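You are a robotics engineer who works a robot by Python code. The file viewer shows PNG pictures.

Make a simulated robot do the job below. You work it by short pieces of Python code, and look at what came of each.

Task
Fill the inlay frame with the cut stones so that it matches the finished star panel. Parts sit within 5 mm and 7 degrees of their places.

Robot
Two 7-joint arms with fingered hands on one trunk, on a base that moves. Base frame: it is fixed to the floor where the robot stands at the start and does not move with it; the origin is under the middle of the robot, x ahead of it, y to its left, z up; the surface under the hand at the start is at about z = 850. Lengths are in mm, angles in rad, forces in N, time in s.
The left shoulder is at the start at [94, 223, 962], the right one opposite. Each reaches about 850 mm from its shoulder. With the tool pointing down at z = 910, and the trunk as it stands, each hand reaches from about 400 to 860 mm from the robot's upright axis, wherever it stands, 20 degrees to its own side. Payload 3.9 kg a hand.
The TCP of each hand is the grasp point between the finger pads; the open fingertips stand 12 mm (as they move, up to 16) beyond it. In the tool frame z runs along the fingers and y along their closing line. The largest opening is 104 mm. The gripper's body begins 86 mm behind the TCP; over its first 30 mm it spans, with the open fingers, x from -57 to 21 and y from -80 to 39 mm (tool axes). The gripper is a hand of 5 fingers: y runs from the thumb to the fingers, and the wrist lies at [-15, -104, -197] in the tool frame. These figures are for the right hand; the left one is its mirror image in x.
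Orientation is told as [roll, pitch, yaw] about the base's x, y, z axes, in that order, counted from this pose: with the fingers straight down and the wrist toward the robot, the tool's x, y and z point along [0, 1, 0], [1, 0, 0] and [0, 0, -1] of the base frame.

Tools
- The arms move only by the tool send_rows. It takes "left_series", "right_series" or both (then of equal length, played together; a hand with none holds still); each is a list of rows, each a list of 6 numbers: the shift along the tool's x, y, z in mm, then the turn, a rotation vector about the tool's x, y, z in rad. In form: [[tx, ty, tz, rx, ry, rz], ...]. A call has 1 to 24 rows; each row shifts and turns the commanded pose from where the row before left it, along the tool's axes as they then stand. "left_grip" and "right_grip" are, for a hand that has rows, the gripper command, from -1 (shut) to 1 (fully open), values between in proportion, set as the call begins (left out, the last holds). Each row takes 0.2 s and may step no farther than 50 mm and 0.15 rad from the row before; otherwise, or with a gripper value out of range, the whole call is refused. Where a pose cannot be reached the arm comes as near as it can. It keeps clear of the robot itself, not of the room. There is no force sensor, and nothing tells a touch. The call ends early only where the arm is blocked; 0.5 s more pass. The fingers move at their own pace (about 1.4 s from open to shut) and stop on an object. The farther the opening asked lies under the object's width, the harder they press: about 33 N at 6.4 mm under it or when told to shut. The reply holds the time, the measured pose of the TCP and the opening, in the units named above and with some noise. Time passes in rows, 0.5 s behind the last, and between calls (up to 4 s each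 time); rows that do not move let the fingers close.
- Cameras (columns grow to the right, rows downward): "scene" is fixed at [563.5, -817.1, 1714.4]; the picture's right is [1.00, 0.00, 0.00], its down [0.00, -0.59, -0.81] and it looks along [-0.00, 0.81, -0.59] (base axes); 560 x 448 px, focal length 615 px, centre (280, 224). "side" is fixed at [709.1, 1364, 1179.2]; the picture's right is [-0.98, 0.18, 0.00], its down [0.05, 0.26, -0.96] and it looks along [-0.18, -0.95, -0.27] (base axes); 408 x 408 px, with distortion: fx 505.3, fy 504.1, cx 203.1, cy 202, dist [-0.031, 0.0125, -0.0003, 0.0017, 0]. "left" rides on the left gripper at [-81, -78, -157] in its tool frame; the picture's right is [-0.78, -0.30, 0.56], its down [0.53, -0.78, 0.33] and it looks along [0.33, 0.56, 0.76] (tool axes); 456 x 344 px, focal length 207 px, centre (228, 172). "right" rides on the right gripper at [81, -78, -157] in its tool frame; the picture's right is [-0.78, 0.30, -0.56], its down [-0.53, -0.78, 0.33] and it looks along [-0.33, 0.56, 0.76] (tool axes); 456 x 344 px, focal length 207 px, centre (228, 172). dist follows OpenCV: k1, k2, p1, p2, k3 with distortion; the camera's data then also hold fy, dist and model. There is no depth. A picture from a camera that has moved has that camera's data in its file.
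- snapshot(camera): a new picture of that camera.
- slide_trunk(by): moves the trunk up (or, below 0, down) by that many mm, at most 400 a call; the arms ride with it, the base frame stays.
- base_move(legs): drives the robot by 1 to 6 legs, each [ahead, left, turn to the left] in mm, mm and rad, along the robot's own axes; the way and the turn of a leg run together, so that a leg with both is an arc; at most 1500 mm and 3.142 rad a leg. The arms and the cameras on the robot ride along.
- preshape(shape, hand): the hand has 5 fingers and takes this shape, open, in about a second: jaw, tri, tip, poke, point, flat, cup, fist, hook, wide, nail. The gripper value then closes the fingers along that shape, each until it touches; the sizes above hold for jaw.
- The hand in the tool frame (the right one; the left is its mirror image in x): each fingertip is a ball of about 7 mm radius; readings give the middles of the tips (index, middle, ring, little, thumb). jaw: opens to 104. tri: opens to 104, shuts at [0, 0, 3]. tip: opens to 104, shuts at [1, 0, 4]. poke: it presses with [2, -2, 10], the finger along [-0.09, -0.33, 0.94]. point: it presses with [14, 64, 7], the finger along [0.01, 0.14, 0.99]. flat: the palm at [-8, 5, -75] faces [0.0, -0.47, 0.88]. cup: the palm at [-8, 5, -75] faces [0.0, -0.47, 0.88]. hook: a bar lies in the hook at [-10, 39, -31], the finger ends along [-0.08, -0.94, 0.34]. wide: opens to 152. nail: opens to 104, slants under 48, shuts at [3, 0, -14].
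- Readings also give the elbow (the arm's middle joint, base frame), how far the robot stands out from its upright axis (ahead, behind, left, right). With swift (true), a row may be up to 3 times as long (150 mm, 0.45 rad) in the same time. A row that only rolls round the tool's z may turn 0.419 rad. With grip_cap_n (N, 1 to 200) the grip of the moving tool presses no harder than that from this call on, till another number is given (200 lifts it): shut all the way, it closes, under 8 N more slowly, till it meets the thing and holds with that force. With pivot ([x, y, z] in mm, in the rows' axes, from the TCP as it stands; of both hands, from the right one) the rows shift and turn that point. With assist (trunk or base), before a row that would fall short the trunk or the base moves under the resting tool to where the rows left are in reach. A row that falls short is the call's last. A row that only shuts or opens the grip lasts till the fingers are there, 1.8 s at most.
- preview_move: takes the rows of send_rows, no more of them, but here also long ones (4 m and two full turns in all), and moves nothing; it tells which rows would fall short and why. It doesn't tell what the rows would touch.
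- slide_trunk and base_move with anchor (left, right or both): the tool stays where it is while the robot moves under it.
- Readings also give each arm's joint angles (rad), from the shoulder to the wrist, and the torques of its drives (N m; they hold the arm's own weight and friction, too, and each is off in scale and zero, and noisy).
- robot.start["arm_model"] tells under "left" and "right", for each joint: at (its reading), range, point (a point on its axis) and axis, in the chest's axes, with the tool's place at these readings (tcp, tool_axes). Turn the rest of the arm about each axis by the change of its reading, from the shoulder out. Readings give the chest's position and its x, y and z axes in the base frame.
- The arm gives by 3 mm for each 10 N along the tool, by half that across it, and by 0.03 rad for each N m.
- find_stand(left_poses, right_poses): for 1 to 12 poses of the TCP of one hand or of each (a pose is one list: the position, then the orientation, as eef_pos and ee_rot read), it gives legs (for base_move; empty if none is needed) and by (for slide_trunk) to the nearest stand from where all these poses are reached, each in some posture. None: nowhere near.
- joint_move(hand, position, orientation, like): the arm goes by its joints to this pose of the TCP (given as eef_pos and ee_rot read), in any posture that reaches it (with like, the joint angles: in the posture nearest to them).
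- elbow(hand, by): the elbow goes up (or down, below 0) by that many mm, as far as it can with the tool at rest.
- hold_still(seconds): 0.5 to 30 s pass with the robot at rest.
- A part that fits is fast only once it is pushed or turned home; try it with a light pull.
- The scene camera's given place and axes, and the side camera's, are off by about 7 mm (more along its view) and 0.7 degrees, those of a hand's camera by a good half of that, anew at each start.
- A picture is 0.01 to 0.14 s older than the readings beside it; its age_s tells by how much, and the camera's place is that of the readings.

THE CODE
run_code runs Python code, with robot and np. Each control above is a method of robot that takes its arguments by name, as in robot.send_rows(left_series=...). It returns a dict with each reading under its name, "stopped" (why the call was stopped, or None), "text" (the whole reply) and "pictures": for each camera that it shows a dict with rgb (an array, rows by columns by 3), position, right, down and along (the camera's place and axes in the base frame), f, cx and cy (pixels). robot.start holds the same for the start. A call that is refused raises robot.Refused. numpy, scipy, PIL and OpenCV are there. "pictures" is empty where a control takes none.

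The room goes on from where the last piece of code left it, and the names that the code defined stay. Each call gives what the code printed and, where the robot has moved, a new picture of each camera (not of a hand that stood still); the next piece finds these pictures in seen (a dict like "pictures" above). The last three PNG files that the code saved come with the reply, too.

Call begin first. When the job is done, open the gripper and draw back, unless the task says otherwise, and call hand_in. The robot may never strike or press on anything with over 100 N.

Request:
begin()

```text
The code runs in /workdir/runs/start0.
time: 0.0
left_eef_pos: [413.2, 322.6, 1140.4]
left_ee_rot: [-0.001, 0.002, 0.001]
left_opening: 103.9
left_shape: jaw
left_fingertips: [[-6.1, 58.5, 3.9], [11.1, 59.0, 4.1], [27.9, 60.0, 0.2], [42.3, 56.6, -19.5], [0.0, -59.1, 1.6]]
left_joint angles: [2.714, 1.04, -1.281, 1.686, 1.737, -2.012, 0.698]
left_joint torques: [9.61, -4.78, 3.3, -0.6, -0.65, 0.58, 0.12]
left_elbow: [210.1, 496.8, 1102.3]
right_eef_pos: [553.5, -114.9, 1148.3]
right_ee_rot: [0.0, 0.001, 0.0]
right_opening: 103.3
right_shape: jaw
right_fingertips: [[6.3, 57.4, 3.5], [-11.6, 59.0, 4.3], [-28.1, 58.1, 0.4], [-42.2, 57.0, -18.9], [-0.2, -59.5, 1.9]]
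right_joint angles: [2.416, 0.367, -1.068, 1.276, -1.813, 1.983, -2.307]
right_joint torques: [11.39, -0.94, 6.56, -0.82, -0.96, -0.52, 0.11]
right_elbow: [354.3, -325.9, 1130.9]
trunk travel left (down, up): [-100.0, 291.0]
robot x, y, heading: [-1.3, -1.1, 0.003]
stands out: [630.0, 446.0, 569.0, 403.0]
chest position: [58.4, 0.6, 972.2]
chest axes: [[0.9546, -0.0003, -0.2977], [0.0, 1.0, -0.0011], [0.2977, 0.001, 0.9546]]
at 0 s; pictures: scene, right, left, side
```

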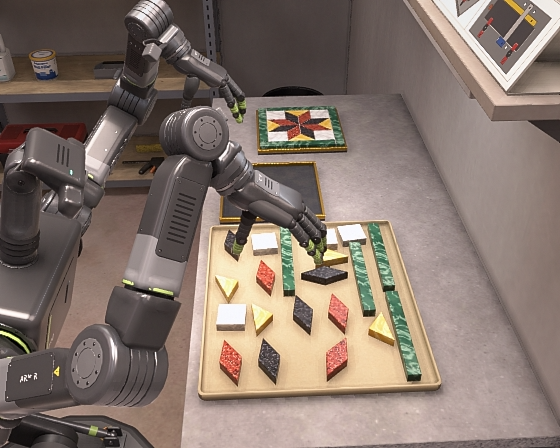

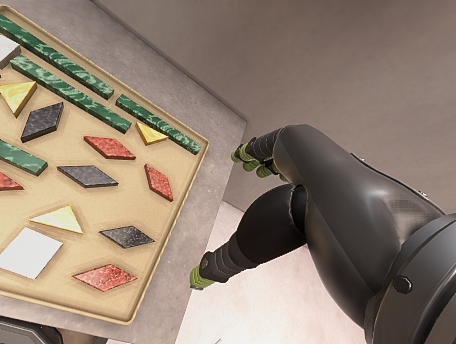

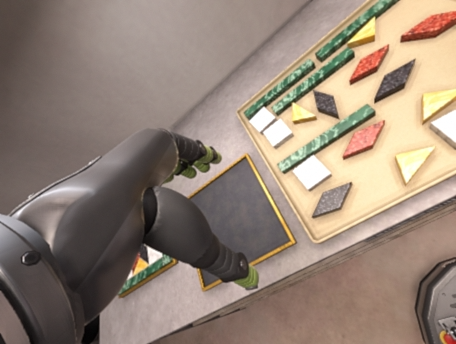

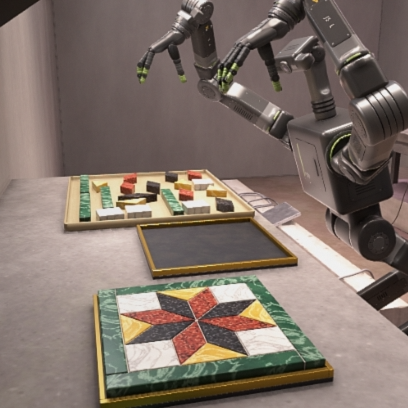

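```python
import cv2, json, time
from PIL import Image
print(robot.start.keys())
for k,v in robot.start['pictures'].items():
    print(k,{a:(b if a!='rgb' else b.shape) for a,b in v.items()})
print(robot.start['arm_model'])
def save(name,img,s=1,crop=None):
    if crop is not None:
        x0,y0,x1,y1=crop; img=img[y0:y1,x0:x1]
    if s!=1: img=cv2.resize(img,None,fx=s,fy=s,interpolation=cv2.INTER_CUBIC)
    Image.fromarray(img).save(name)
P=robot.start['pictures']
save('a.png',P['scene']['rgb'],4,(180,90,460,410))
save('b.png',P['side']['rgb'],4,(50,160,350,408))
save('c.png',P['left']['rgb'],3)
```

```text
dict_keys(['stopped', 'text', 'time', 'left_eef_pos', 'left_ee_rot', 'left_opening', 'left_shape', 'left_fingertips', 'left_joint angles', 'left_joint torques', 'left_elbow', 'right_eef_pos', 'right_ee_rot', 'right_opening', 'right_shape', 'right_fingertips', 'right_joint angles', 'right_joint torques', 'right_elbow', 'trunk travel left (down, up)', 'robot x, y, heading', 'stands out', 'chest position', 'chest axes', 'pictures', 'arm_model'])
scene {'position': array([ 563.5, -817.1, 1714.4]), 'right': array([1.    , 0.0027, 0.    ]), 'down': array([ 0.0016, -0.5927, -0.8055]), 'along': array([-0.0022,  0.8054, -0.5927]), 'f': 615.4, 'cx': 280.0, 'cy': 224.0, 'age_s': 0.093, 'rgb': (448, 560, 3)}
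right {'position': array([ 475.1,  -33.4, 1305.1]), 'right': array([ 0.2979, -0.7744,  0.5582]), 'down': array([-0.7768, -0.5365, -0.3297]), 'along': array([ 0.5548, -0.3354, -0.7614]), 'f': 207.1, 'cx': 228.0, 'cy': 172.0, 'age_s': 0.035, 'rgb': (344, 456, 3)}
left {'position': array([ 337.3,  240.8, 1299.5]), 'right': array([-0.2961, -0.7766, -0.556 ]), 'down': array([-0.7772,  0.5343, -0.3324]), 'along': array([ 0.5551,  0.3337, -0.7618]), 'f': 207.1, 'cx': 228.0, 'cy': 172.0, 'age_s': 0.031, 'rgb': (344, 456, 3)}
side {'position': array([ 709.1, 1364. , 1179.2]), 'right': array([-0.9829,  0.1839,  0.    ]), 'down': array([ 0.0492,  0.2629, -0.9636]), 'along': array([-0.1772, -0.9471, -0.2675]), 'f': 505.3, 'cx': 203.1, 'cy': 202.0, 'fy': 504.1, 'dist': array([-0.031 ,  0.0125, -0.0003,  0.0017,  0.    ]), 'model': 'radial', 'age_s': 0.07, 'rgb': (408, 408, 3)}
{'left': {'at': [2.71364, 1.04004, -1.28037, 1.68651, 1.7359, -2.01254, 0.69831], 'range': [[-1.15192, 2.96706], [-0.40143, 2.56563], [-2.56563, 2.56563], [0.03491, 2.51327], [-2.86234, 2.86234], [-2.00713, 2.00713], [-3.00197, 3.00197]], 'point': [[37.5, 152.5, 0.3], [37.4, 222.0, 0.3], [57.9, 306.7, 45.7], [107.4, 494.7, 169.1], [117.1, 454.4, 258.8], [128.6, 334.7, 425.6], [173.3, 334.7, 393.6]], 'axis': [[0.0003, -1.0, -0.001], [-0.9108, -0.0007, 0.4128], [-0.2086, -0.862, -0.4619], [0.9747, -0.1445, -0.1706], [-0.0558, 0.582, -0.8112], [-0.3738, -0.7656, -0.5236], [-0.8131, -0.0011, 0.5821]], 'slides': [False, False, False, False, False, False, False], 'tcp': [287.3, 319.9, 268.6], 'tool_axes': [[-0.0005, 1.0, 0.0011], [0.9542, 0.0001, 0.2991], [0.2991, 0.0012, -0.9542]]}, 'right': {'at': [2.41588, 0.36704, -1.06762, 1.27618, -1.8134, 1.98357, -2.30785], 'range': [[-1.15192, 2.96706], [-0.40143, 2.56563],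 [-2.56563, 2.56563], [0.03491, 2.51327], [-2.86234, 2.86234], [-2.00713, 2.00713], [-3.00197, 3.00197]], 'point': [[37.6, -154.6, 0.0], [37.6, -224.1, -0.1], [98.3, -259.4, 68.6], [236.9, -325.5, 240.1], [252.8, -271.5, 321.4], [259.4, -132.2, 472.5], [304.1, -132.2, 440.4]], 'axis': [[0.0003, -1.0, -0.001], [0.7497, 0.0009, -0.6618], [0.6179, -0.3593, 0.6994], [-0.7711, -0.4508, 0.4496], [0.0323, 0.6775, 0.7348], [-0.432, 0.6724, -0.601], [0.8126, 0.0013, -0.5828]], 'slides': [False, False, False, False, False, False, False], 'tcp': [417.9, -116.9, 315.4], 'tool_axes': [[-0.0008, 1.0, 0.0011], [0.9545, 0.0004, 0.2983], [0.2983, 0.0013, -0.9545]]}}
at 0 s; pictures: a.png, b.png, c.png
```

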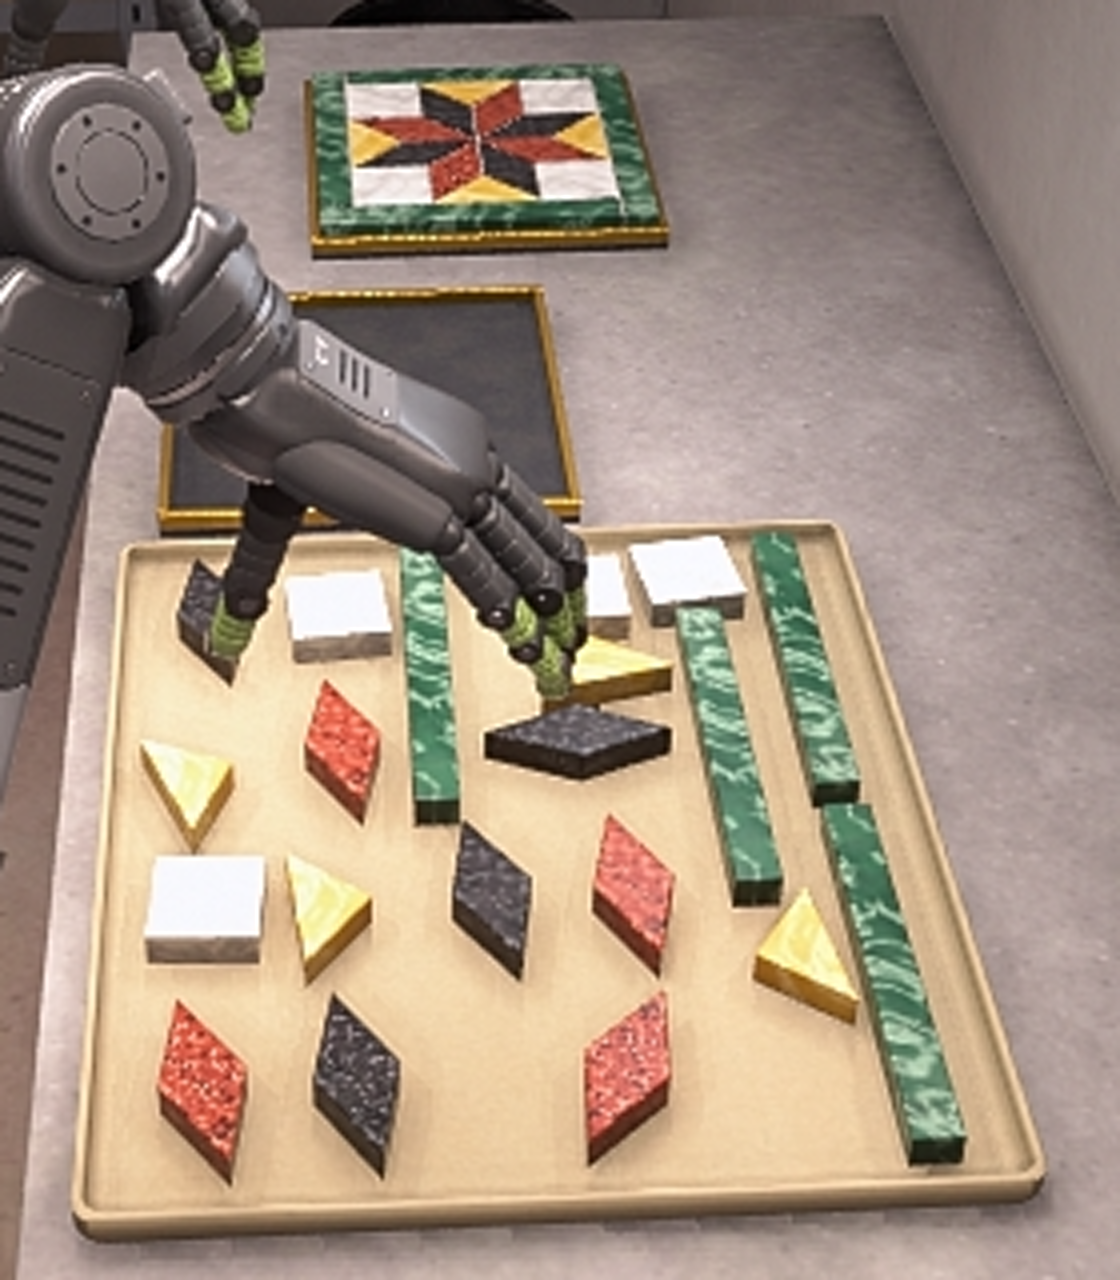

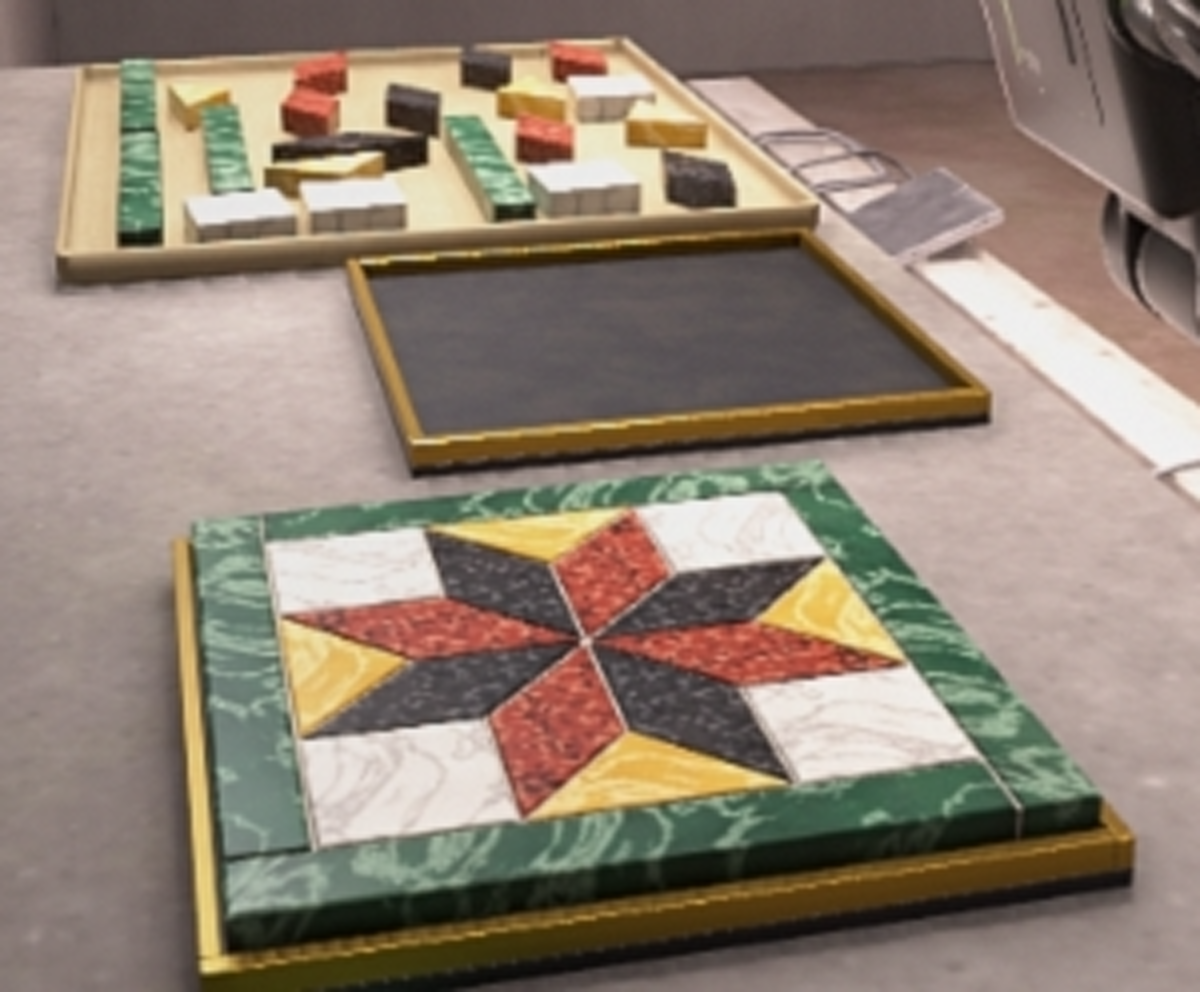

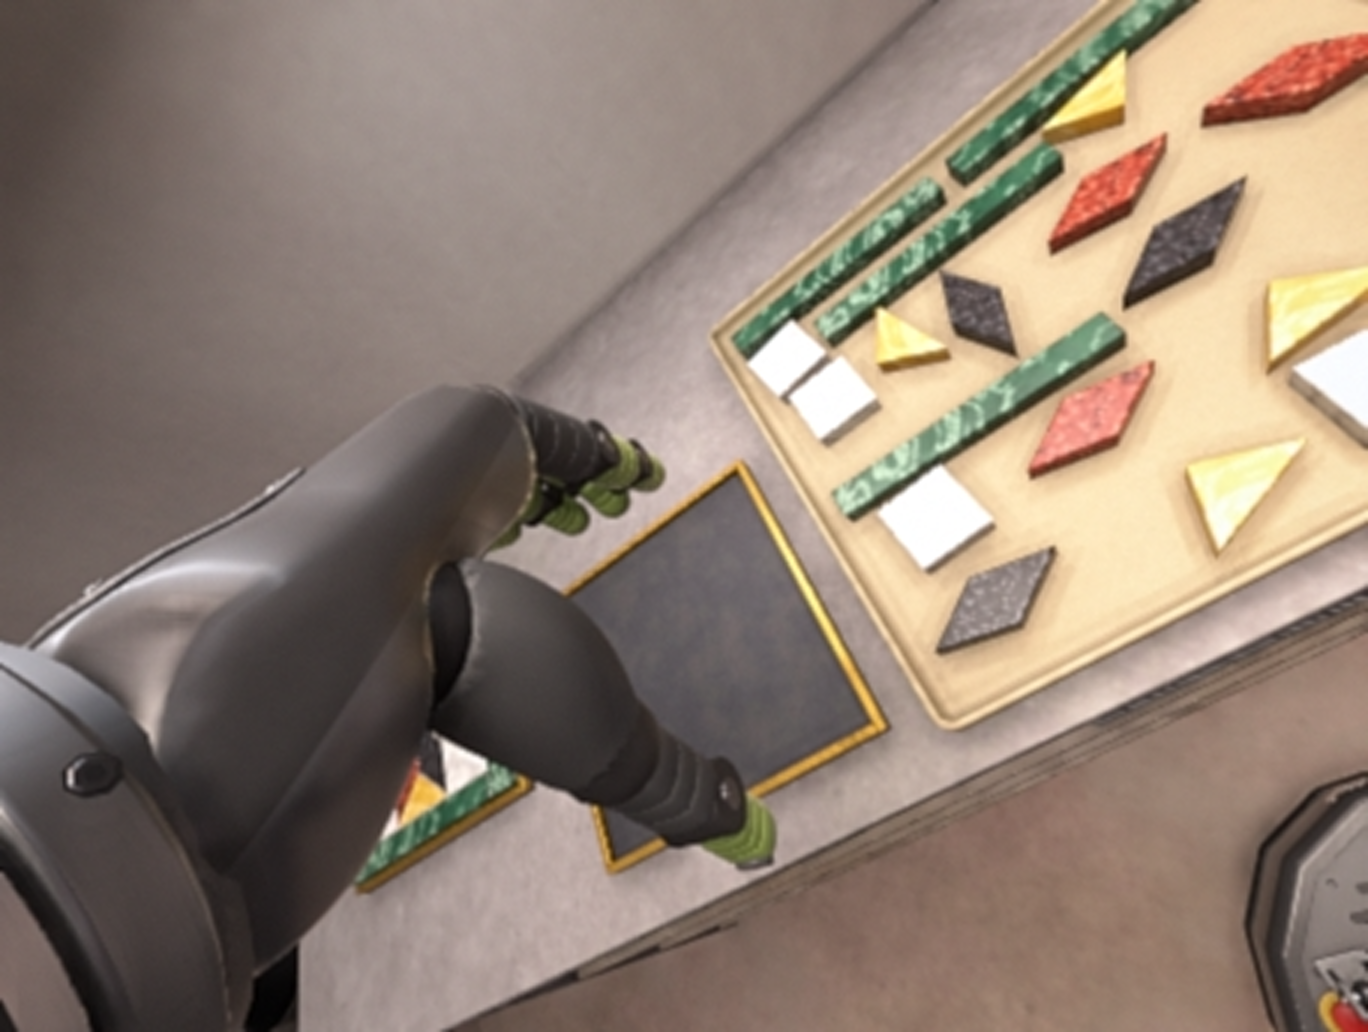

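```python
from scipy.spatial.transform import Rotation as Rot
np.set_printoptions(precision=2,suppress=True,linewidth=160)
R0=np.array([[0,1,0],[1,0,0],[0,0,-1]],float).T
def rpy2R(r): return Rot.from_euler('xyz',r).as_matrix()@R0
def R2rpy(R): return Rot.from_matrix(R@R0.T).as_euler('xyz')
def camR(c): return np.array([c['right'],c['down'],c['along']],float)
def proj(c,X):
    X=np.asarray(X,float); q=(X-c['position'])@camR(c).T
    x=q[...,0]/q[...,2]; y=q[...,1]/q[...,2]
    if 'dist' in c and c['dist'] is not None:
        k1,k2,p1,p2,k3=c['dist']; r2=x*x+y*y; d=1+k1*r2+k2*r2*r2+k3*r2**3
        x,y=x*d+2*p1*x*y+p2*(r2+2*x*x), y*d+p1*(r2+2*y*y)+2*p2*x*y
    u=c['f']*x+c['cx']; v=c.get('fy',c['f'])*y+c['cy']
    bad=q[...,2]<=1
    return np.stack([np.where(bad,-1e4,u),np.where(bad,-1e4,v)],-1)
def ray(c,uv):
    uv=np.asarray(uv,float)
    x=(uv[...,0]-c['cx'])/c['f']; y=(uv[...,1]-c['cy'])/c.get('fy',c['f'])
    if 'dist' in c and c['dist'] is not None:
        k1,k2,p1,p2,k3=c['dist']; x0,y0=x.copy(),y.copy()
        for i in range(8):
            r2=x*x+y*y; d=1+k1*r2+k2*r2*r2+k3*r2**3
            x,y=(x0-2*p1*x*y-p2*(r2+2*x*x))/d,(y0-p1*(r2+2*y*y)-2*p2*x*y)/d
    return np.stack([x,y,np.ones_like(x)],-1)@camR(c)
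def back(c,uv,z):
    d=ray(c,uv); t=(z-c['position'][2])/d[...,2]
    return c['position']+d*t[...,None]
def ortho(c,z,xr,yr,s=2,grid=50):
    # picture: right = +x, up = +y
    xs=np.arange(xr[0],xr[1],1/s); ys=np.arange(yr[1],yr[0],-1/s)
    X,Y=np.meshgrid(xs,ys); uv=proj(c,np.stack([X,Y,np.full_like(X,z)],-1)).astype(np.float32)
    im=cv2.remap(c['rgb'],uv[...,0],uv[...,1],cv2.INTER_CUBIC)
    if grid:
        for x in range(int(np.ceil(xr[0]/grid)*grid),int(xr[1]),grid):
            u=int((x-xr[0])*s); cv2.line(im,(u,0),(u,10),(0,255,255),1); cv2.putText(im,str(x),(u+2,22),0,0.4,(0,255,255),1)
            for y in range(int(np.ceil(yr[0]/grid)*grid),int(yr[1]),grid):
                v=int((yr[1]-y)*s); cv2.drawMarker(im,(u,v),(0,255,255),cv2.MARKER_CROSS,5,1)
        for y in range(int(np.ceil(yr[0]/grid)*grid),int(yr[1]),grid):
            v=int((yr[1]-y)*s); cv2.putText(im,str(y),(2,v-2),0,0.4,(0,255,255),1)
    return im
save('a.png',ortho(P['scene'],870,(380,900),(-250,820),1.2))
save('b.png',ortho(P['side'],870,(380,900),(-250,820),1.2))
save('c.png',ortho(P['left'],870,(380,900),(-250,820),1.2))
```

```text
at 0 s; pictures: a.png, b.png, c.png
```

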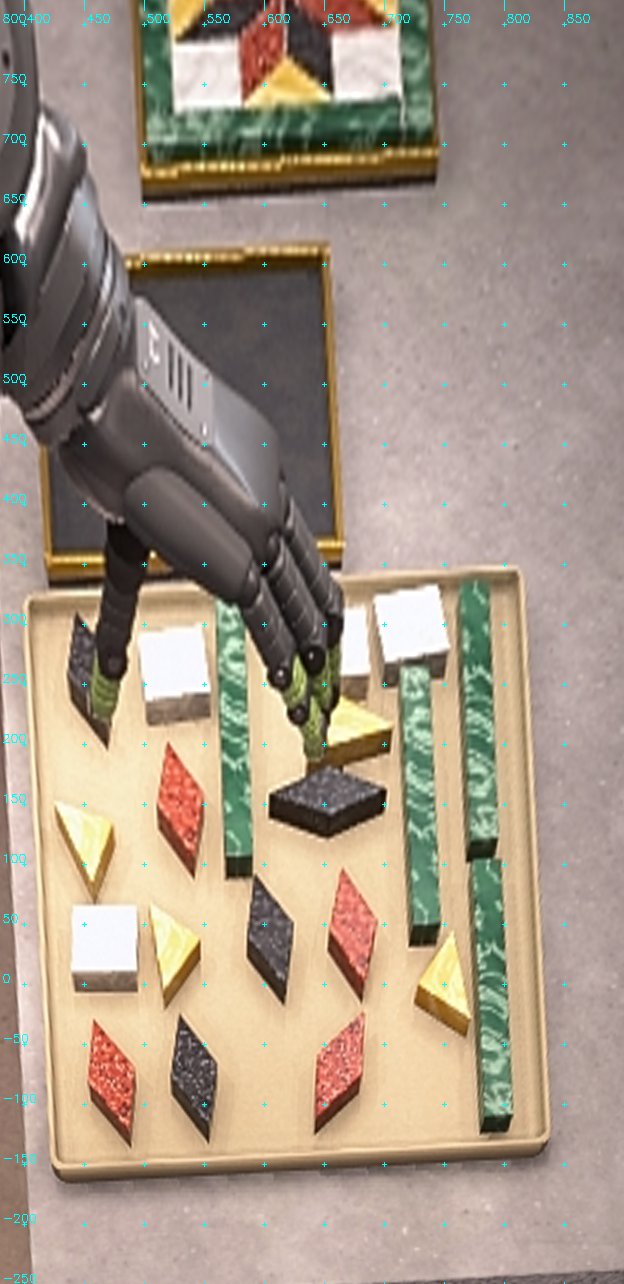

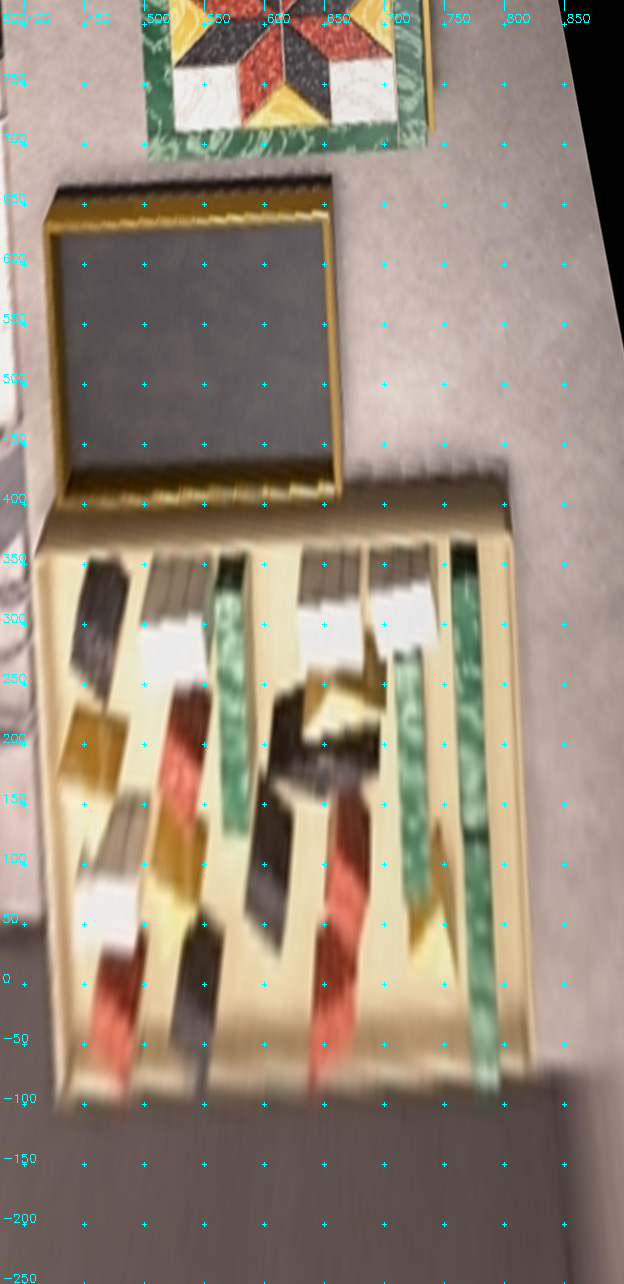

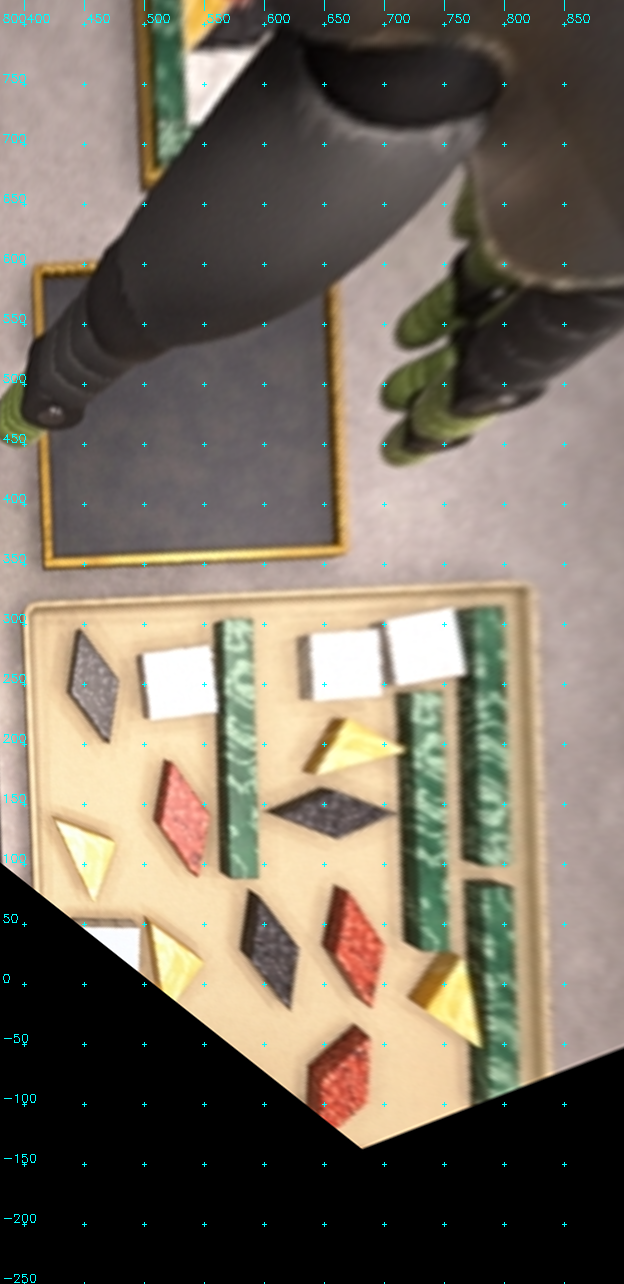

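```python
AM=robot.start['arm_model']
def fk(hand,q):
    m=AM[hand]; R=np.eye(3); t=np.zeros(3); pts=[]
    for i in range(7):
        a=np.array(m['axis'][i]); a=a/np.linalg.norm(a); p=np.array(m['point'][i])
        pts.append(R@p+t)
        Ri=Rot.from_rotvec(a*(q[i]-m['at'][i])).as_matrix()
        t=R@(p-Ri@p)+t; R=R@Ri
    return R@np.array(m['tcp'])+t, R@np.array(m['tool_axes']).T, np.array(pts)
S=robot.start
Cp=np.array(S['chest position']); CR=np.array(S['chest axes']).T
p,R,pts=fk('right',S['right_joint angles']); print(CR@p+Cp, CR@R, (CR@pts.T).T+Cp)
from scipy.optimize import least_squares
def ik(hand,p,R,Cp,CR,q0=None,n=4,margin=0.05):
    m=AM[hand]; lo,hi=np.array(m['range']).T; lo=lo+margin; hi=hi-margin
    pc=CR.T@(p-Cp); Rc=CR.T@R
    def res(q):
        a,B,_=fk(hand,q); return np.r_[(a-pc)/100,Rot.from_matrix(B@Rc.T).as_rotvec()]
    best=None; rng=np.random.default_rng(0)
    for k in range(n):
        s=np.clip(np.array(m['at'] if q0 is None else q0),lo+1e-3,hi-1e-3) if k==0 else rng.uniform(lo,hi)
        r=least_squares(res,s,bounds=(lo,hi),max_nfev=40)
        if best is None or r.cost<best.cost: best=r
        if r.cost<1e-7: break
    return best.x,np.sqrt(2*best.cost)
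t0=time.time()
for name,(x,y) in dict(tray1=(470,-80),tray2=(790,-10),tray3=(770,210),f1=(440,380),f2=(640,580),fc=(540,475)).items():
  for by in (300,450,600):
    ok=[]
    for yaw in range(-135,181,45):
        q,e=ik('right',np.array([x,y,875.]),rpy2R([0,0,np.radians(yaw)]),Cp+[0,by,0],CR,n=1)
        if e<2e-3: ok.append(yaw)
    print(name,by,ok)
print(time.time()-t0)
```

```text
[ 551.29 -115.97 1148.99] [[-0.  1.  0.]
 [ 1. -0.  0.]
 [ 0.  0. -1.]] [[  94.29 -154.01  961.18]
 [  94.26 -223.51  961.16]
 [ 172.65 -258.76 1008.72]
 [ 356.01 -324.72 1131.26]
 [ 395.41 -270.63 1204.06]
 [ 446.75 -131.17 1346.15]
 [ 479.86 -131.19 1302.2 ]]
tray1 300 [-135]
tray1 450 [-90]
tray1 600 [-135, -45]
tray2 300 []
tray2 450 []
tray2 600 []
tray3 300 []
tray3 450 []
tray3 600 []
f1 300 []
f1 450 [45]
f1 600 [-90]
f2 300 []
f2 450 [45]
f2 600 []
fc 300 []
fc 450 []
fc 600 [-135]
30.604671239852905
at 0 s; pictures: none, as the robot has not moved
```

```python
def rodr(a,th):
    K=np.array([[0,-a[2],a[1]],[a[2],0,-a[0]],[-a[1],a[0],0]]); return np.eye(3)+np.sin(th)*K+(1-np.cos(th))*K@K
AMn={h:dict(ax=np.array(m['axis'])/np.linalg.norm(m['axis'],axis=1)[:,None],pt=np.array(m['point']),at=np.array(m['at']),tcp=np.array(m['tcp']),T=Rot.from_matrix(np.array(m['tool_axes']).T).as_matrix(),rng=np.array(m['range'])) for h,m in AM.items()}
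def fkJ(hand,q):
    m=AMn[hand]; R=np.eye(3); t=np.zeros(3); pts=[]; axs=[]
    for i in range(7):
        a=m['ax'][i]; p=m['pt'][i]; pts.append(R@p+t); axs.append(R@a)
        Ri=rodr(a,q[i]-m['at'][i]); t=R@(p-Ri@p)+t; R=R@Ri
    e=R@m['tcp']+t; pts=np.array(pts); axs=np.array(axs)
    return e,R@m['T'],np.r_[np.cross(axs,e-pts).T/300,axs.T],pts
def ik(hand,p,R,Cp,CR,q0=None,n=1,margin=0.05,it=60):
    m=AMn[hand]; lo,hi=m['rng'].T; lo=lo+margin; hi=hi-margin
    pc=CR.T@(p-Cp); Rc=CR.T@R; best=(None,9); rng=np.random.default_rng(0)
    for k in range(n):
        q=np.clip(np.array(m['at'] if q0 is None else q0),lo,hi) if k==0 else rng.uniform(lo,hi)
        for i in range(it):
            a,B,J,_=fkJ(hand,q); e=np.r_[(pc-a)/300,Rot.from_matrix(Rc@B.T).as_rotvec()]
            en=np.linalg.norm(e)
            if en<3e-4: break
            free=np.ones(7,bool)
            for _ in range(3):
                Jf=J*free; dq=Jf.T@np.linalg.solve(Jf@Jf.T+(1e-4+0.02*en*en)*np.eye(6),e)
                hit=((q<=lo)&(dq<0))|((q>=hi)&(dq>0))
                if not hit.any(): break
                free&=~hit
            dq*=min(1,0.5/np.abs(dq).max()) if np.abs(dq).max()>0 else 1
            q=np.clip(q+dq,lo,hi)
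        if en<best[1]: best=(q,en)
        if en<3e-4: break
    return best
t0=time.time()
for name,(x,y) in dict(tray1=(470,-80),tray2=(790,-10),tray3=(770,210),f1=(440,380),f2=(640,580),fc=(540,475)).items():
  for by in (300,450,600):
    ok=[]
    for yaw in range(-135,181,45):
        q,e=ik('right',np.array([x,y,875.]),rpy2R([0,0,np.radians(yaw)]),Cp+[0,by,0],CR,n=3,it=40)
        if e<2e-3: ok.append(yaw)
    print(name,by,ok)
print(time.time()-t0)
r=robot.find_stand(right_poses=[[x,y,875,0,0,0] for x,y in [(470,-80),(790,-10),(770,210),(440,380),(640,580)]]); print(r['text'] if isinstance(r,dict) and 'text' in r else r)
```

```text
tray1 300 [-135, -90, -45, 0, 45, 90, 180]
tray1 450 [-135, -90, -45, 0, 45, 90, 180]
tray1 600 [-135, -90, -45, 0]
tray2 300 [-45, 0]
tray2 450 []
tray2 600 []
tray3 300 [0, 45]
tray3 450 [-45, 0, 45]
tray3 600 [-45, 0]
f1 300 [-90, -45, 0, 45, 180]
f1 450 [-135, -90, -45, 0, 45, 180]
f1 600 [-135, -90, -45, 0, 45, 90, 180]
f2 300 []
f2 450 [0, 45, 90]
f2 600 [-45, 0, 45]
fc 300 [0, 45]
fc 450 [-90, -45, 0, 45]
fc 600 [-135, -90, -45, 0, 45, 180]
19.499101638793945
legs: [[75.0, 300.0, 0.0], [0.0, 0.0, 0.524]]
by: 0.0
at 0 s; pictures: scene, side
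```

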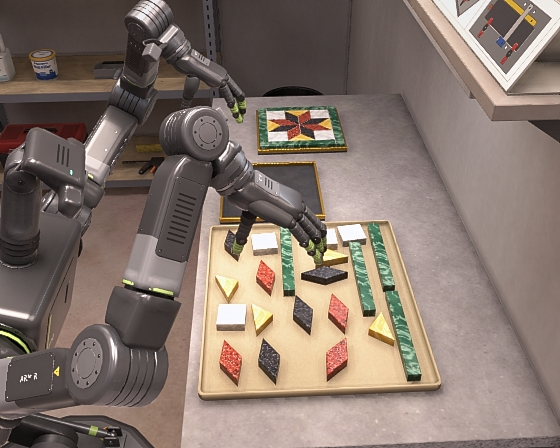

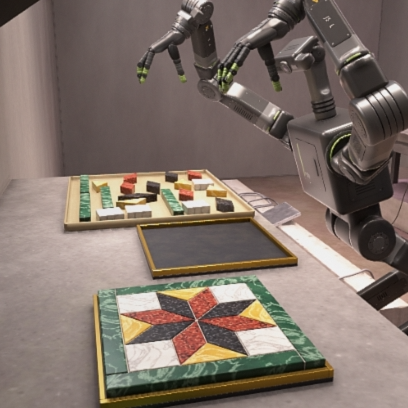

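```python
rs=[robot.snapshot(camera='right') for i in range(8)]
print(rs[0].keys()); print(rs[0]['text'])
for r in rs:
    c=r['pictures']['right']
    print(r.get('time'),r.get('right_eef_pos'),r.get('right_ee_rot'),c['position'],np.round(c['along'],4).tolist(),r.get('robot x, y, heading'))
ims=np.array([r['pictures']['right']['rgb'] for r in rs]).astype(float)
print(ims.std(0).mean())
save('a.png',ims.mean(0).astype(np.uint8),3)
```

```text
dict_keys(['stopped', 'text', 'taken', 'pictures'])
taken
None None None [ 475.1  -33.4 1305.1] [0.5548, -0.3354, -0.7614] None
None None None [ 475.1  -33.4 1305.1] [0.5548, -0.3354, -0.7614] None
None None None [ 475.1  -33.4 1305.1] [0.5548, -0.3354, -0.7614] None
None None None [ 475.1  -33.4 1305.1] [0.5548, -0.3354, -0.7614] None
None None None [ 475.1  -33.4 1305.1] [0.5548, -0.3354, -0.7614] None
None None None [ 475.1  -33.4 1305.1] [0.5548, -0.3354, -0.7614] None
None None None [ 475.1  -33.4 1305.1] [0.5548, -0.3354, -0.7614] None
None None None [ 475.1  -33.4 1305.1] [0.5548, -0.3354, -0.7614] None
3.064310762220512
at 0 s; pictures: a.png
```

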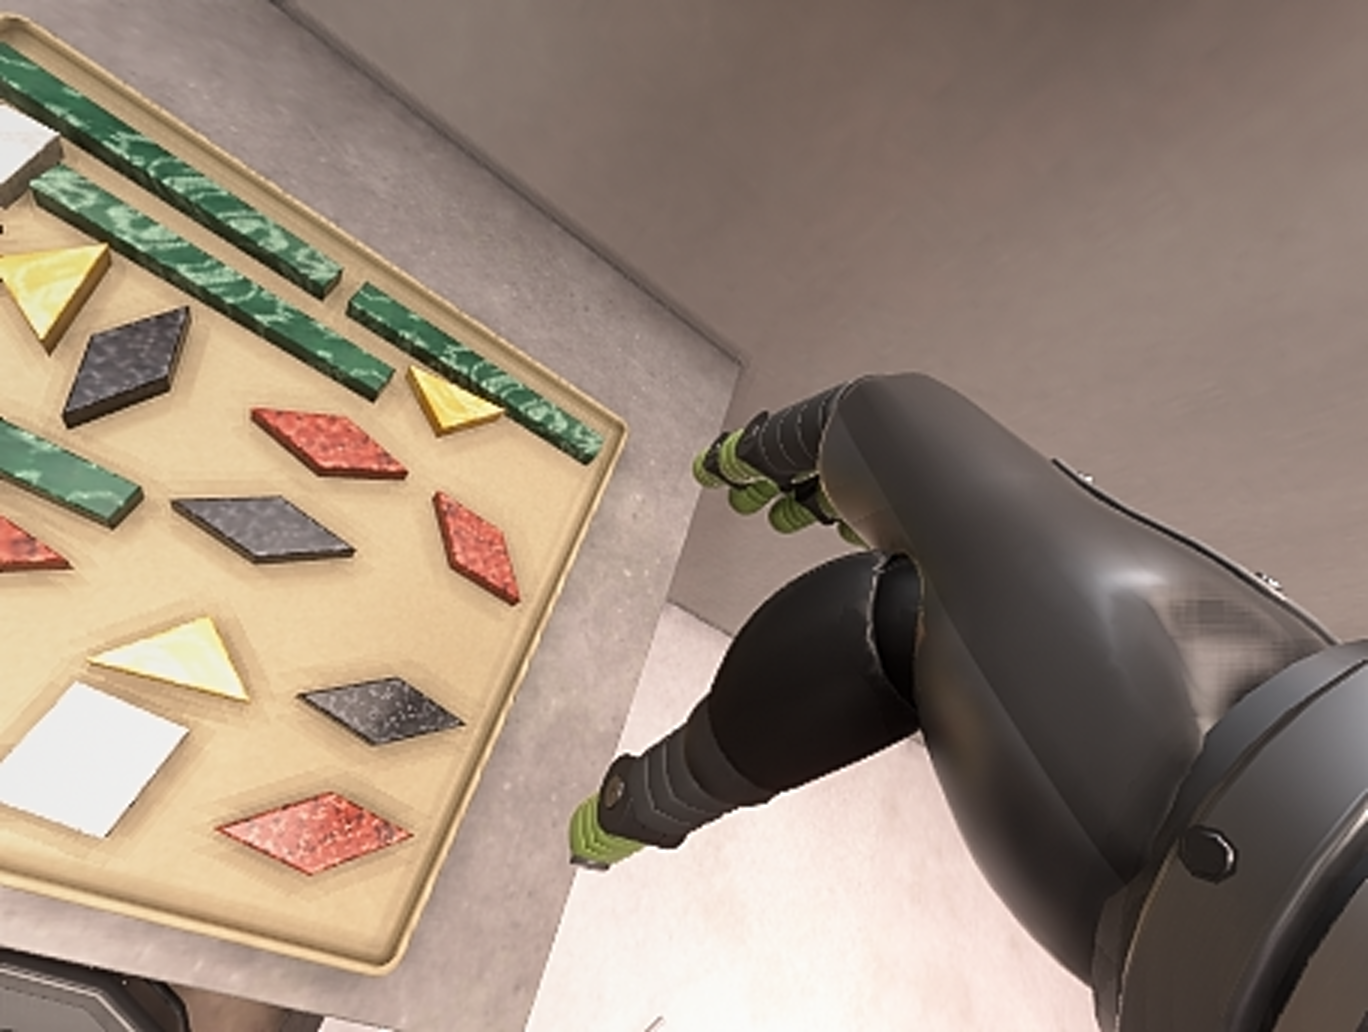

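```python
t0=time.time()
for i in range(8):
    r=robot.hold_still(seconds=0.5)
    c=robot.snapshot(camera='right')['pictures']['right']
    print(r.get('time'),r.get('right_eef_pos'),r.get('right_ee_rot'),c['position'],np.round(c['along'],4).tolist(),r.get('robot x, y, heading'),r['right_opening'],r['right_joint angles'])
print(time.time()-t0)
print(r['text'])
```

```text
0.5 [553.7, -114.7, 1148.2] [0.0, 0.003, 0.0] [ 475.5  -33.  1305. ] [0.5539, -0.3363, -0.7616] [-1.3, -1.1, 0.003] 103.3 [2.416, 0.365, -1.068, 1.274, -1.813, 1.984, -2.309]
1.0 [553.7, -114.7, 1148.3] [0.0, 0.003, 0.0] [ 475.4  -33.  1305.1] [0.5542, -0.3361, -0.7615] [-1.3, -1.1, 0.003] 103.3 [2.417, 0.365, -1.068, 1.274, -1.813, 1.984, -2.309]
1.5 [553.7, -114.7, 1148.3] [0.0, 0.003, 0.0] [ 475.5  -33.1 1305. ] [0.5541, -0.3361, -0.7616] [-1.3, -1.1, 0.003] 103.3 [2.416, 0.365, -1.068, 1.274, -1.813, 1.984, -2.309]
2.0 [553.7, -114.8, 1148.3] [0.0, 0.003, 0.0] [ 475.5  -33.1 1305. ] [0.554, -0.3362, -0.7616] [-1.3, -1.1, 0.003] 103.3 [2.416, 0.365, -1.068, 1.274, -1.813, 1.984, -2.309]
2.5 [553.7, -114.8, 1148.2] [0.0, 0.003, 0.0] [ 475.5  -33.1 1305. ] [0.554, -0.3361, -0.7616] [-1.3, -1.1, 0.003] 103.3 [2.416, 0.365, -1.068, 1.274, -1.813, 1.984, -2.309]
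3.1 [553.7, -114.7, 1148.3] [0.0, 0.003, 0.0] [ 475.5  -33.1 1305. ] [0.5541, -0.3361, -0.7616] [-1.3, -1.1, 0.003] 103.3 [2.416, 0.365, -1.068, 1.274, -1.813, 1.984, -2.309]
3.6 [553.7, -114.7, 1148.2] [0.0, 0.003, 0.0] [ 475.5  -33.1 1305. ] [0.554, -0.3361, -0.7616] [-1.3, -1.1, 0.003] 103.3 [2.416, 0.365, -1.068, 1.274, -1.813, 1.984, -2.309]
4.1 [553.7, -114.7, 1148.3] [0.0, 0.003, 0.0] [ 475.5  -33.1 1305. ] [0.5541, -0.3362, -0.7616] [-1.3, -1.1, 0.003] 103.3 [2.416, 0.365, -1.068, 1.274, -1.813, 1.984, -2.309]
7.994131803512573
time: 4.1
left_eef_pos: [413.4, 322.8, 1140.0]
left_ee_rot: [-0.001, 0.002, 0.001]
left_opening: 103.9
left_shape: jaw
left_fingertips: [[-6.1, 58.5, 3.9], [11.1, 59.0, 4.1], [27.9, 60.0, 0.2], [42.3, 56.6, -19.5], [0.0, -59.1, 1.6]]
left_joint angles: [2.712, 1.04, -1.281, 1.686, 1.737, -2.012, 0.698]
left_joint torques: [9.74, -4.8, 3.21, -0.62, -0.64, 0.61, 0.12]
left_elbow: [208.9, 496.6, 1100.8]
right_eef_pos: [553.7, -114.7, 1148.3]
right_ee_rot: [0.0, 0.003, 0.0]
right_opening: 103.3
right_shape: jaw
right_fingertips: [[6.3, 57.4, 3.5], [-11.6, 59.0, 4.3], [-28.1, 58.1, 0.4], [-42.2, 57.0, -18.9], [-0.2, -59.5, 1.9]]
right_joint angles: [2.416, 0.365, -1.068, 1.274, -1.813, 1.984, -2.309]
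right_joint torques: [11.43, -0.81, 6.63, -0.85, -0.99, -0.51, 0.07]
right_elbow: [354.3, -325.9, 1130.9]
trunk travel left (down, up): [-100.0, 291.0]
robot x, y, heading: [-1.3, -1.1, 0.003]
stands out: [630.0, 446.0, 570.0, 403.0]
chest position: [58.4, 0.6, 972.2]
chest axes: [[0.9547, -0.0003, -0.2977], [0.0, 1.0, -0.0011], [0.2977, 0.001, 0.9547]]
at 4 s; pictures: scene, side
```

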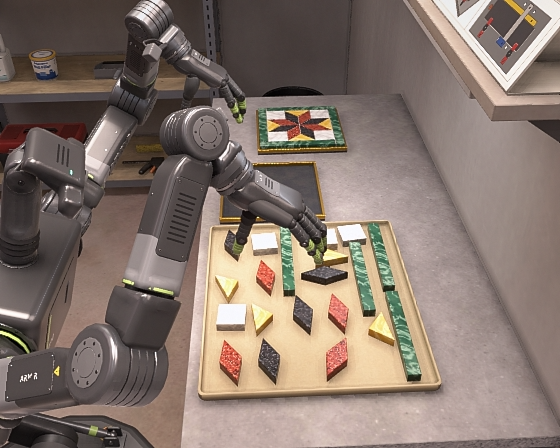

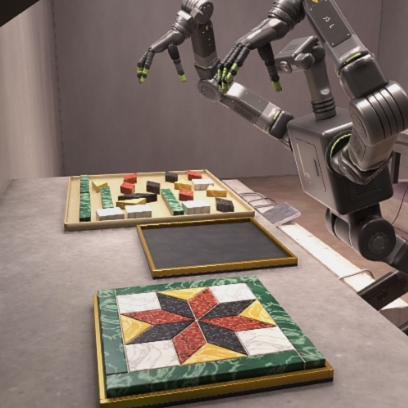

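```python
ST=dict(r)
LOG=[]
def upd(r):
    global ST
    if 'right_eef_pos' in r: ST=dict(r)
    if r.get('stopped'): print('STOPPED:',r['stopped'])
    return r
def pose(h): return np.array(ST[h+'_eef_pos'],float), rpy2R(ST[h+'_ee_rot'])
def mkrows(p0,Ra,p1,Rb,step=40,rstep=0.12,nmin=1):
    rv=Rot.from_matrix(Ra.T@Rb).as_rotvec()
    n=max(nmin,int(np.ceil(np.linalg.norm(p1-p0)/step)),int(np.ceil(np.linalg.norm(rv)/rstep)))
    rows=[]; R=Ra.copy(); dR=Rot.from_rotvec(rv/n).as_matrix()
    for i in range(n):
        rows.append([float(x) for x in np.r_[R.T@(p1-p0)/n,rv/n]]); R=R@dR
    return rows
def send(h,rows,grip=None,**kw):
    out=None
    for i in range(0,len(rows),24):
        a={h+'_series':rows[i:i+24]}
        if grip is not None: a[h+'_grip']=float(grip)
        out=upd(robot.send_rows(**a,**kw))
        if out.get('stopped'): break
    return out
def asR(o):
    if np.ndim(o)==0: return rpy2R([0,0,np.radians(o)])
    o=np.asarray(o,float)
    return rpy2R(np.radians(o)) if o.ndim==1 else o
def goto(h,p,o=None,step=40,rstep=0.12,grip=None,fix=0,nmin=1,**kw):
    p=np.array(p,float); p0,Ra=pose(h); Rb=Ra if o is None else asR(o)
    r=send(h,mkrows(p0,Ra,p,Rb,step,rstep,nmin),grip,**kw)
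    for i in range(fix):
        if r.get('stopped'): break
        p0,Ra=pose(h)
        if np.linalg.norm(p0-p)<0.25 and Rot.from_matrix(Ra.T@Rb).magnitude()<0.002: break
        r=send(h,mkrows(p0,Ra,p,Rb,step,rstep))
    return r
def prev(h,p,o=None):
    p=np.array(p,float); p0,Ra=pose(h); Rb=Ra if o is None else asR(o)
    rows=mkrows(p0,Ra,p,Rb,60,0.2)
    r=robot.preview_move(**{h+'_series':rows}); return r['text']
def show(h='right'):
    print(h,ST[h+'_eef_pos'],np.degrees(ST[h+'_ee_rot']).round(2),'open',ST[h+'_opening'],'q',ST[h+'_joint angles'],'t',ST['time'])
def snap(cam,tag='',settle=0):
    if settle: upd(robot.hold_still(seconds=settle))
    c=dict(robot.snapshot(camera=cam)['pictures'][cam]); c['cam']=cam; c['tag']=tag
    c['st']={k:v for k,v in ST.items() if k not in('pictures','text')}
    LOG.append(c); return c
print(prev('right',[600,0,1050],0))
r=goto('right',[600,0,1050],0); print(r['text']); print(r['pictures'].keys())
c=snap('right','cal',0.5); show()
```

```text
every row is in reach
right fingertips at the last pose, as now bent (base frame): [[657.0, 5.0, 1048.0], [658.0, -12.0, 1047.0], [658.0, -29.0, 1051.0], [656.0, -44.0, 1070.0], [540.0, -1.0, 1048.0]]
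time: 5.9
left_eef_pos: [413.4, 322.9, 1140.0]
left_ee_rot: [-0.001, 0.002, 0.001]
left_opening: 103.9
left_shape: jaw
left_fingertips: [[-6.1, 58.5, 3.9], [11.1, 59.0, 4.1], [27.9, 60.0, 0.2], [42.3, 56.6, -19.5], [0.0, -59.1, 1.6]]
left_joint angles: [2.71, 1.042, -1.281, 1.689, 1.737, -2.011, 0.7]
left_joint torques: [9.83, -4.85, 3.35, -0.63, -0.63, 0.56, 0.18]
left_elbow: [211.9, 494.3, 1104.1]
right_eef_pos: [598.5, -0.8, 1049.5]
right_ee_rot: [0.0, 0.003, 0.0]
right_opening: 103.8
right_shape: jaw
right_fingertips: [[6.3, 57.4, 3.5], [-11.6, 59.0, 4.3], [-28.1, 58.1, 0.4], [-42.2, 57.0, -18.9], [-0.2, -59.5, 1.9]]
right_joint angles: [2.353, 0.192, -1.344, 1.267, -1.784, 1.707, -2.101]
right_joint torques: [12.87, 1.02, 8.16, -0.95, -1.09, -0.32, 0.11]
right_elbow: [377.0, -267.2, 1117.6]
right joints allow a turn about the tool's z of: [1.047, -0.698]
trunk travel left (down, up): [-100.0, 291.0]
robot x, y, heading: [-1.3, -1.1, 0.003]
stands out: [675.0, 446.0, 570.0, 338.0]
chest position: [57.5, 1.8, 974.1]
chest axes: [[0.9551, -0.0004, -0.2962], [0.0, 1.0, -0.0016], [0.2962, 0.0015, 0.9551]]
dict_keys([])
right [598.6, -1.0, 1049.6] [0.   0.17 0.  ] open 103.8 q [2.353, 0.192, -1.344, 1.267, -1.784, 1.707, -2.101] t 6.4
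at 6 s; pictures: scene, right, side
```

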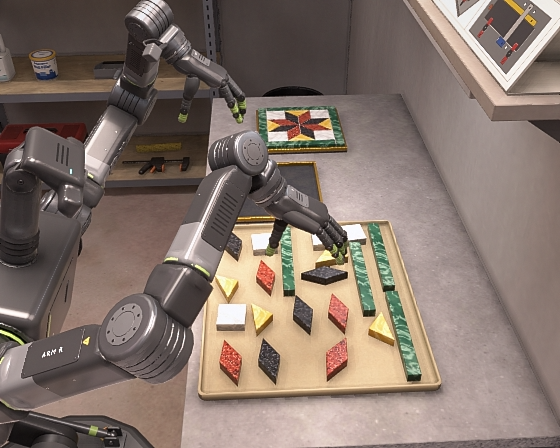

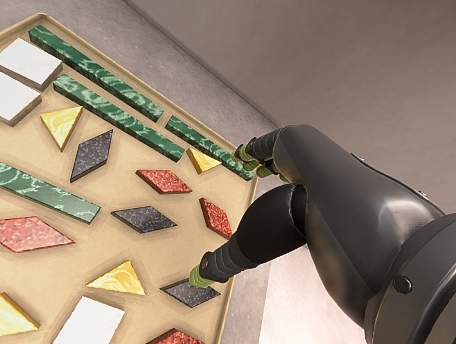

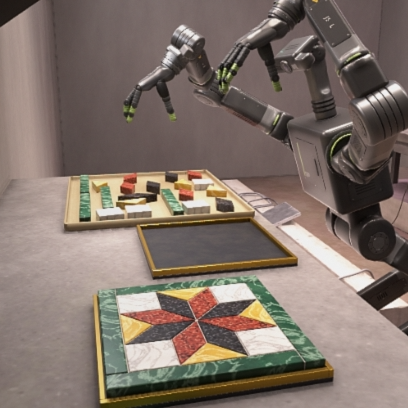

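```python
views=[([560,-60,980],0),([640,40,960],20),([560,100,980],-25),([520,-20,1000],[0,0,-45]),([600,-40,1000],[0,0,35]),([540,-30,1020],[15,15,0]),([620,0,980],[0,-20,0]),([640,120,1000],[-15,0,0]),([480,0,960],0),([600,-100,960],[0,0,-20])]
for p,o in views:
    t=prev('right',p,o)
    if not t.startswith('every row'):
        print(p,o,t[:300]); continue
    goto('right',p,o); c=snap('right','cal',0.5); show()
    pp,RR=pose('right'); print('   cam in tool',RR.T@(c['position']-pp),(camR(c)@RR).round(3).tolist())
def sheet(cs,name='a.png',n=3,s=1):
    ims=[cv2.resize(c['rgb'] if isinstance(c,dict) else c,None,fx=s,fy=s,interpolation=cv2.INTER_CUBIC) for c in cs]
    H=max(i.shape[0] for i in ims); W=max(i.shape[1] for i in ims)
    ims=[np.pad(i,((0,H-i.shape[0]),(0,W-i.shape[1]),(0,0))) for i in ims]
    while len(ims)%n: ims.append(np.zeros_like(ims[0]))
    save(name,np.vstack([np.hstack(ims[i:i+n]) for i in range(0,len(ims),n)]))
sheet(LOG)
```

```text
right [559.1, -60.0, 980.8] [-0.06  0.    0.  ] open 103.8 q [2.248, 0.456, -1.354, 1.707, -1.799, 1.696, -1.932] t 7.8
   cam in tool [  82.74  -77.4  -157.18] [[-0.775, 0.296, -0.558], [-0.536, -0.776, 0.333], [-0.334, 0.557, 0.76]]
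right [640.1, 38.7, 960.6] [-0.34 -0.4  20.17] open 103.8 q [2.155, 0.176, -1.363, 1.246, -1.826, 1.419, -2.403] t 9.7
   cam in tool [  83.14  -74.98 -157.33] [[-0.777, 0.295, -0.556], [-0.534, -0.777, 0.333], [-0.334, 0.556, 0.762]]
right [562.7, 100.8, 978.2] [  0.     0.17 -25.15] open 103.8 q [2.405, -0.147, -1.566, 1.136, -1.705, 1.803, -1.504] t 12.1
   cam in tool [  81.91  -78.49 -159.17] [[-0.777, 0.296, -0.555], [-0.533, -0.778, 0.332], [-0.334, 0.554, 0.763]]
right [521.0, -20.4, 1004.0] [  0.    -0.06 -44.81] open 103.8 q [2.616, 0.129, -1.744, 1.477, -1.419, 1.881, -1.169] t 13.8
   cam in tool [  82.43  -78.19 -156.18] [[-0.777, 0.297, -0.556], [-0.534, -0.778, 0.331], [-0.334, 0.554, 0.763]]
right [599.6, -40.6, 998.2] [ 0.29 -0.06 34.66] open 103.8 q [2.334, 0.473, -1.503, 1.454, -1.452, 1.293, -2.693] t 17.2
   cam in tool [  81.07  -79.03 -155.78] [[-0.777, 0.296, -0.556], [-0.535, -0.776, 0.334], [-0.332, 0.557, 0.761]]
right [538.7, -29.4, 1019.7] [14.67 15.07  0.23] open 103.8 q [2.454, 0.45, -1.55, 1.497, -1.312, 1.501, -1.927] t 19.5
   cam in tool [  82.03  -77.88 -159.29] [[-0.777, 0.294, -0.556], [-0.533, -0.776, 0.336], [-0.334, 0.558, 0.76]]
right [619.7, 0.5, 980.5] [  0.   -20.17   0.06] open 103.8 q [2.503, 0.304, -1.801, 1.698, -1.977, 1.293, -1.648] t 21.7
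   cam in tool [  82.13  -77.42 -157.34] [[-0.777, 0.295, -0.556], [-0.534, -0.776, 0.335], [-0.333, 0.557, 0.761]]
[640, 120, 1000] [-15, 0, 0] right hand would fall short: row 3 (row 3: the arm would meet the robot's body; short by 17.0 mm and 0.052 rad; no clear posture reaches the last pose from here; it does with the base 100.0 mm ahead and 0.0 to the left; it does with the tool turned by [0.192, -0.175, 0.052] rad about the base axes; 
right [479.6, 1.4, 961.2] [0.23 0.11 0.  ] open 103.8 q [2.567, 0.349, -1.656, 1.894, -1.546, 1.489, -1.595] t 23.6
   cam in tool [  82.13  -78.02 -157.52] [[-0.776, 0.296, -0.557], [-0.534, -0.779, 0.33], [-0.336, 0.554, 0.762]]
right [601.9, -102.0, 961.1] [ -0.06  -0.17 -20.05] open 103.8 q [2.499, 0.433, -1.812, 1.599, -1.651, 1.527, -1.682] t 25.3
   cam in tool [  80.95  -79.17 -157.22] [[-0.775, 0.295, -0.559], [-0.535, -0.777, 0.332], [-0.337, 0.556, 0.76]]
at 25 s; pictures: scene, right, side, a.png
```

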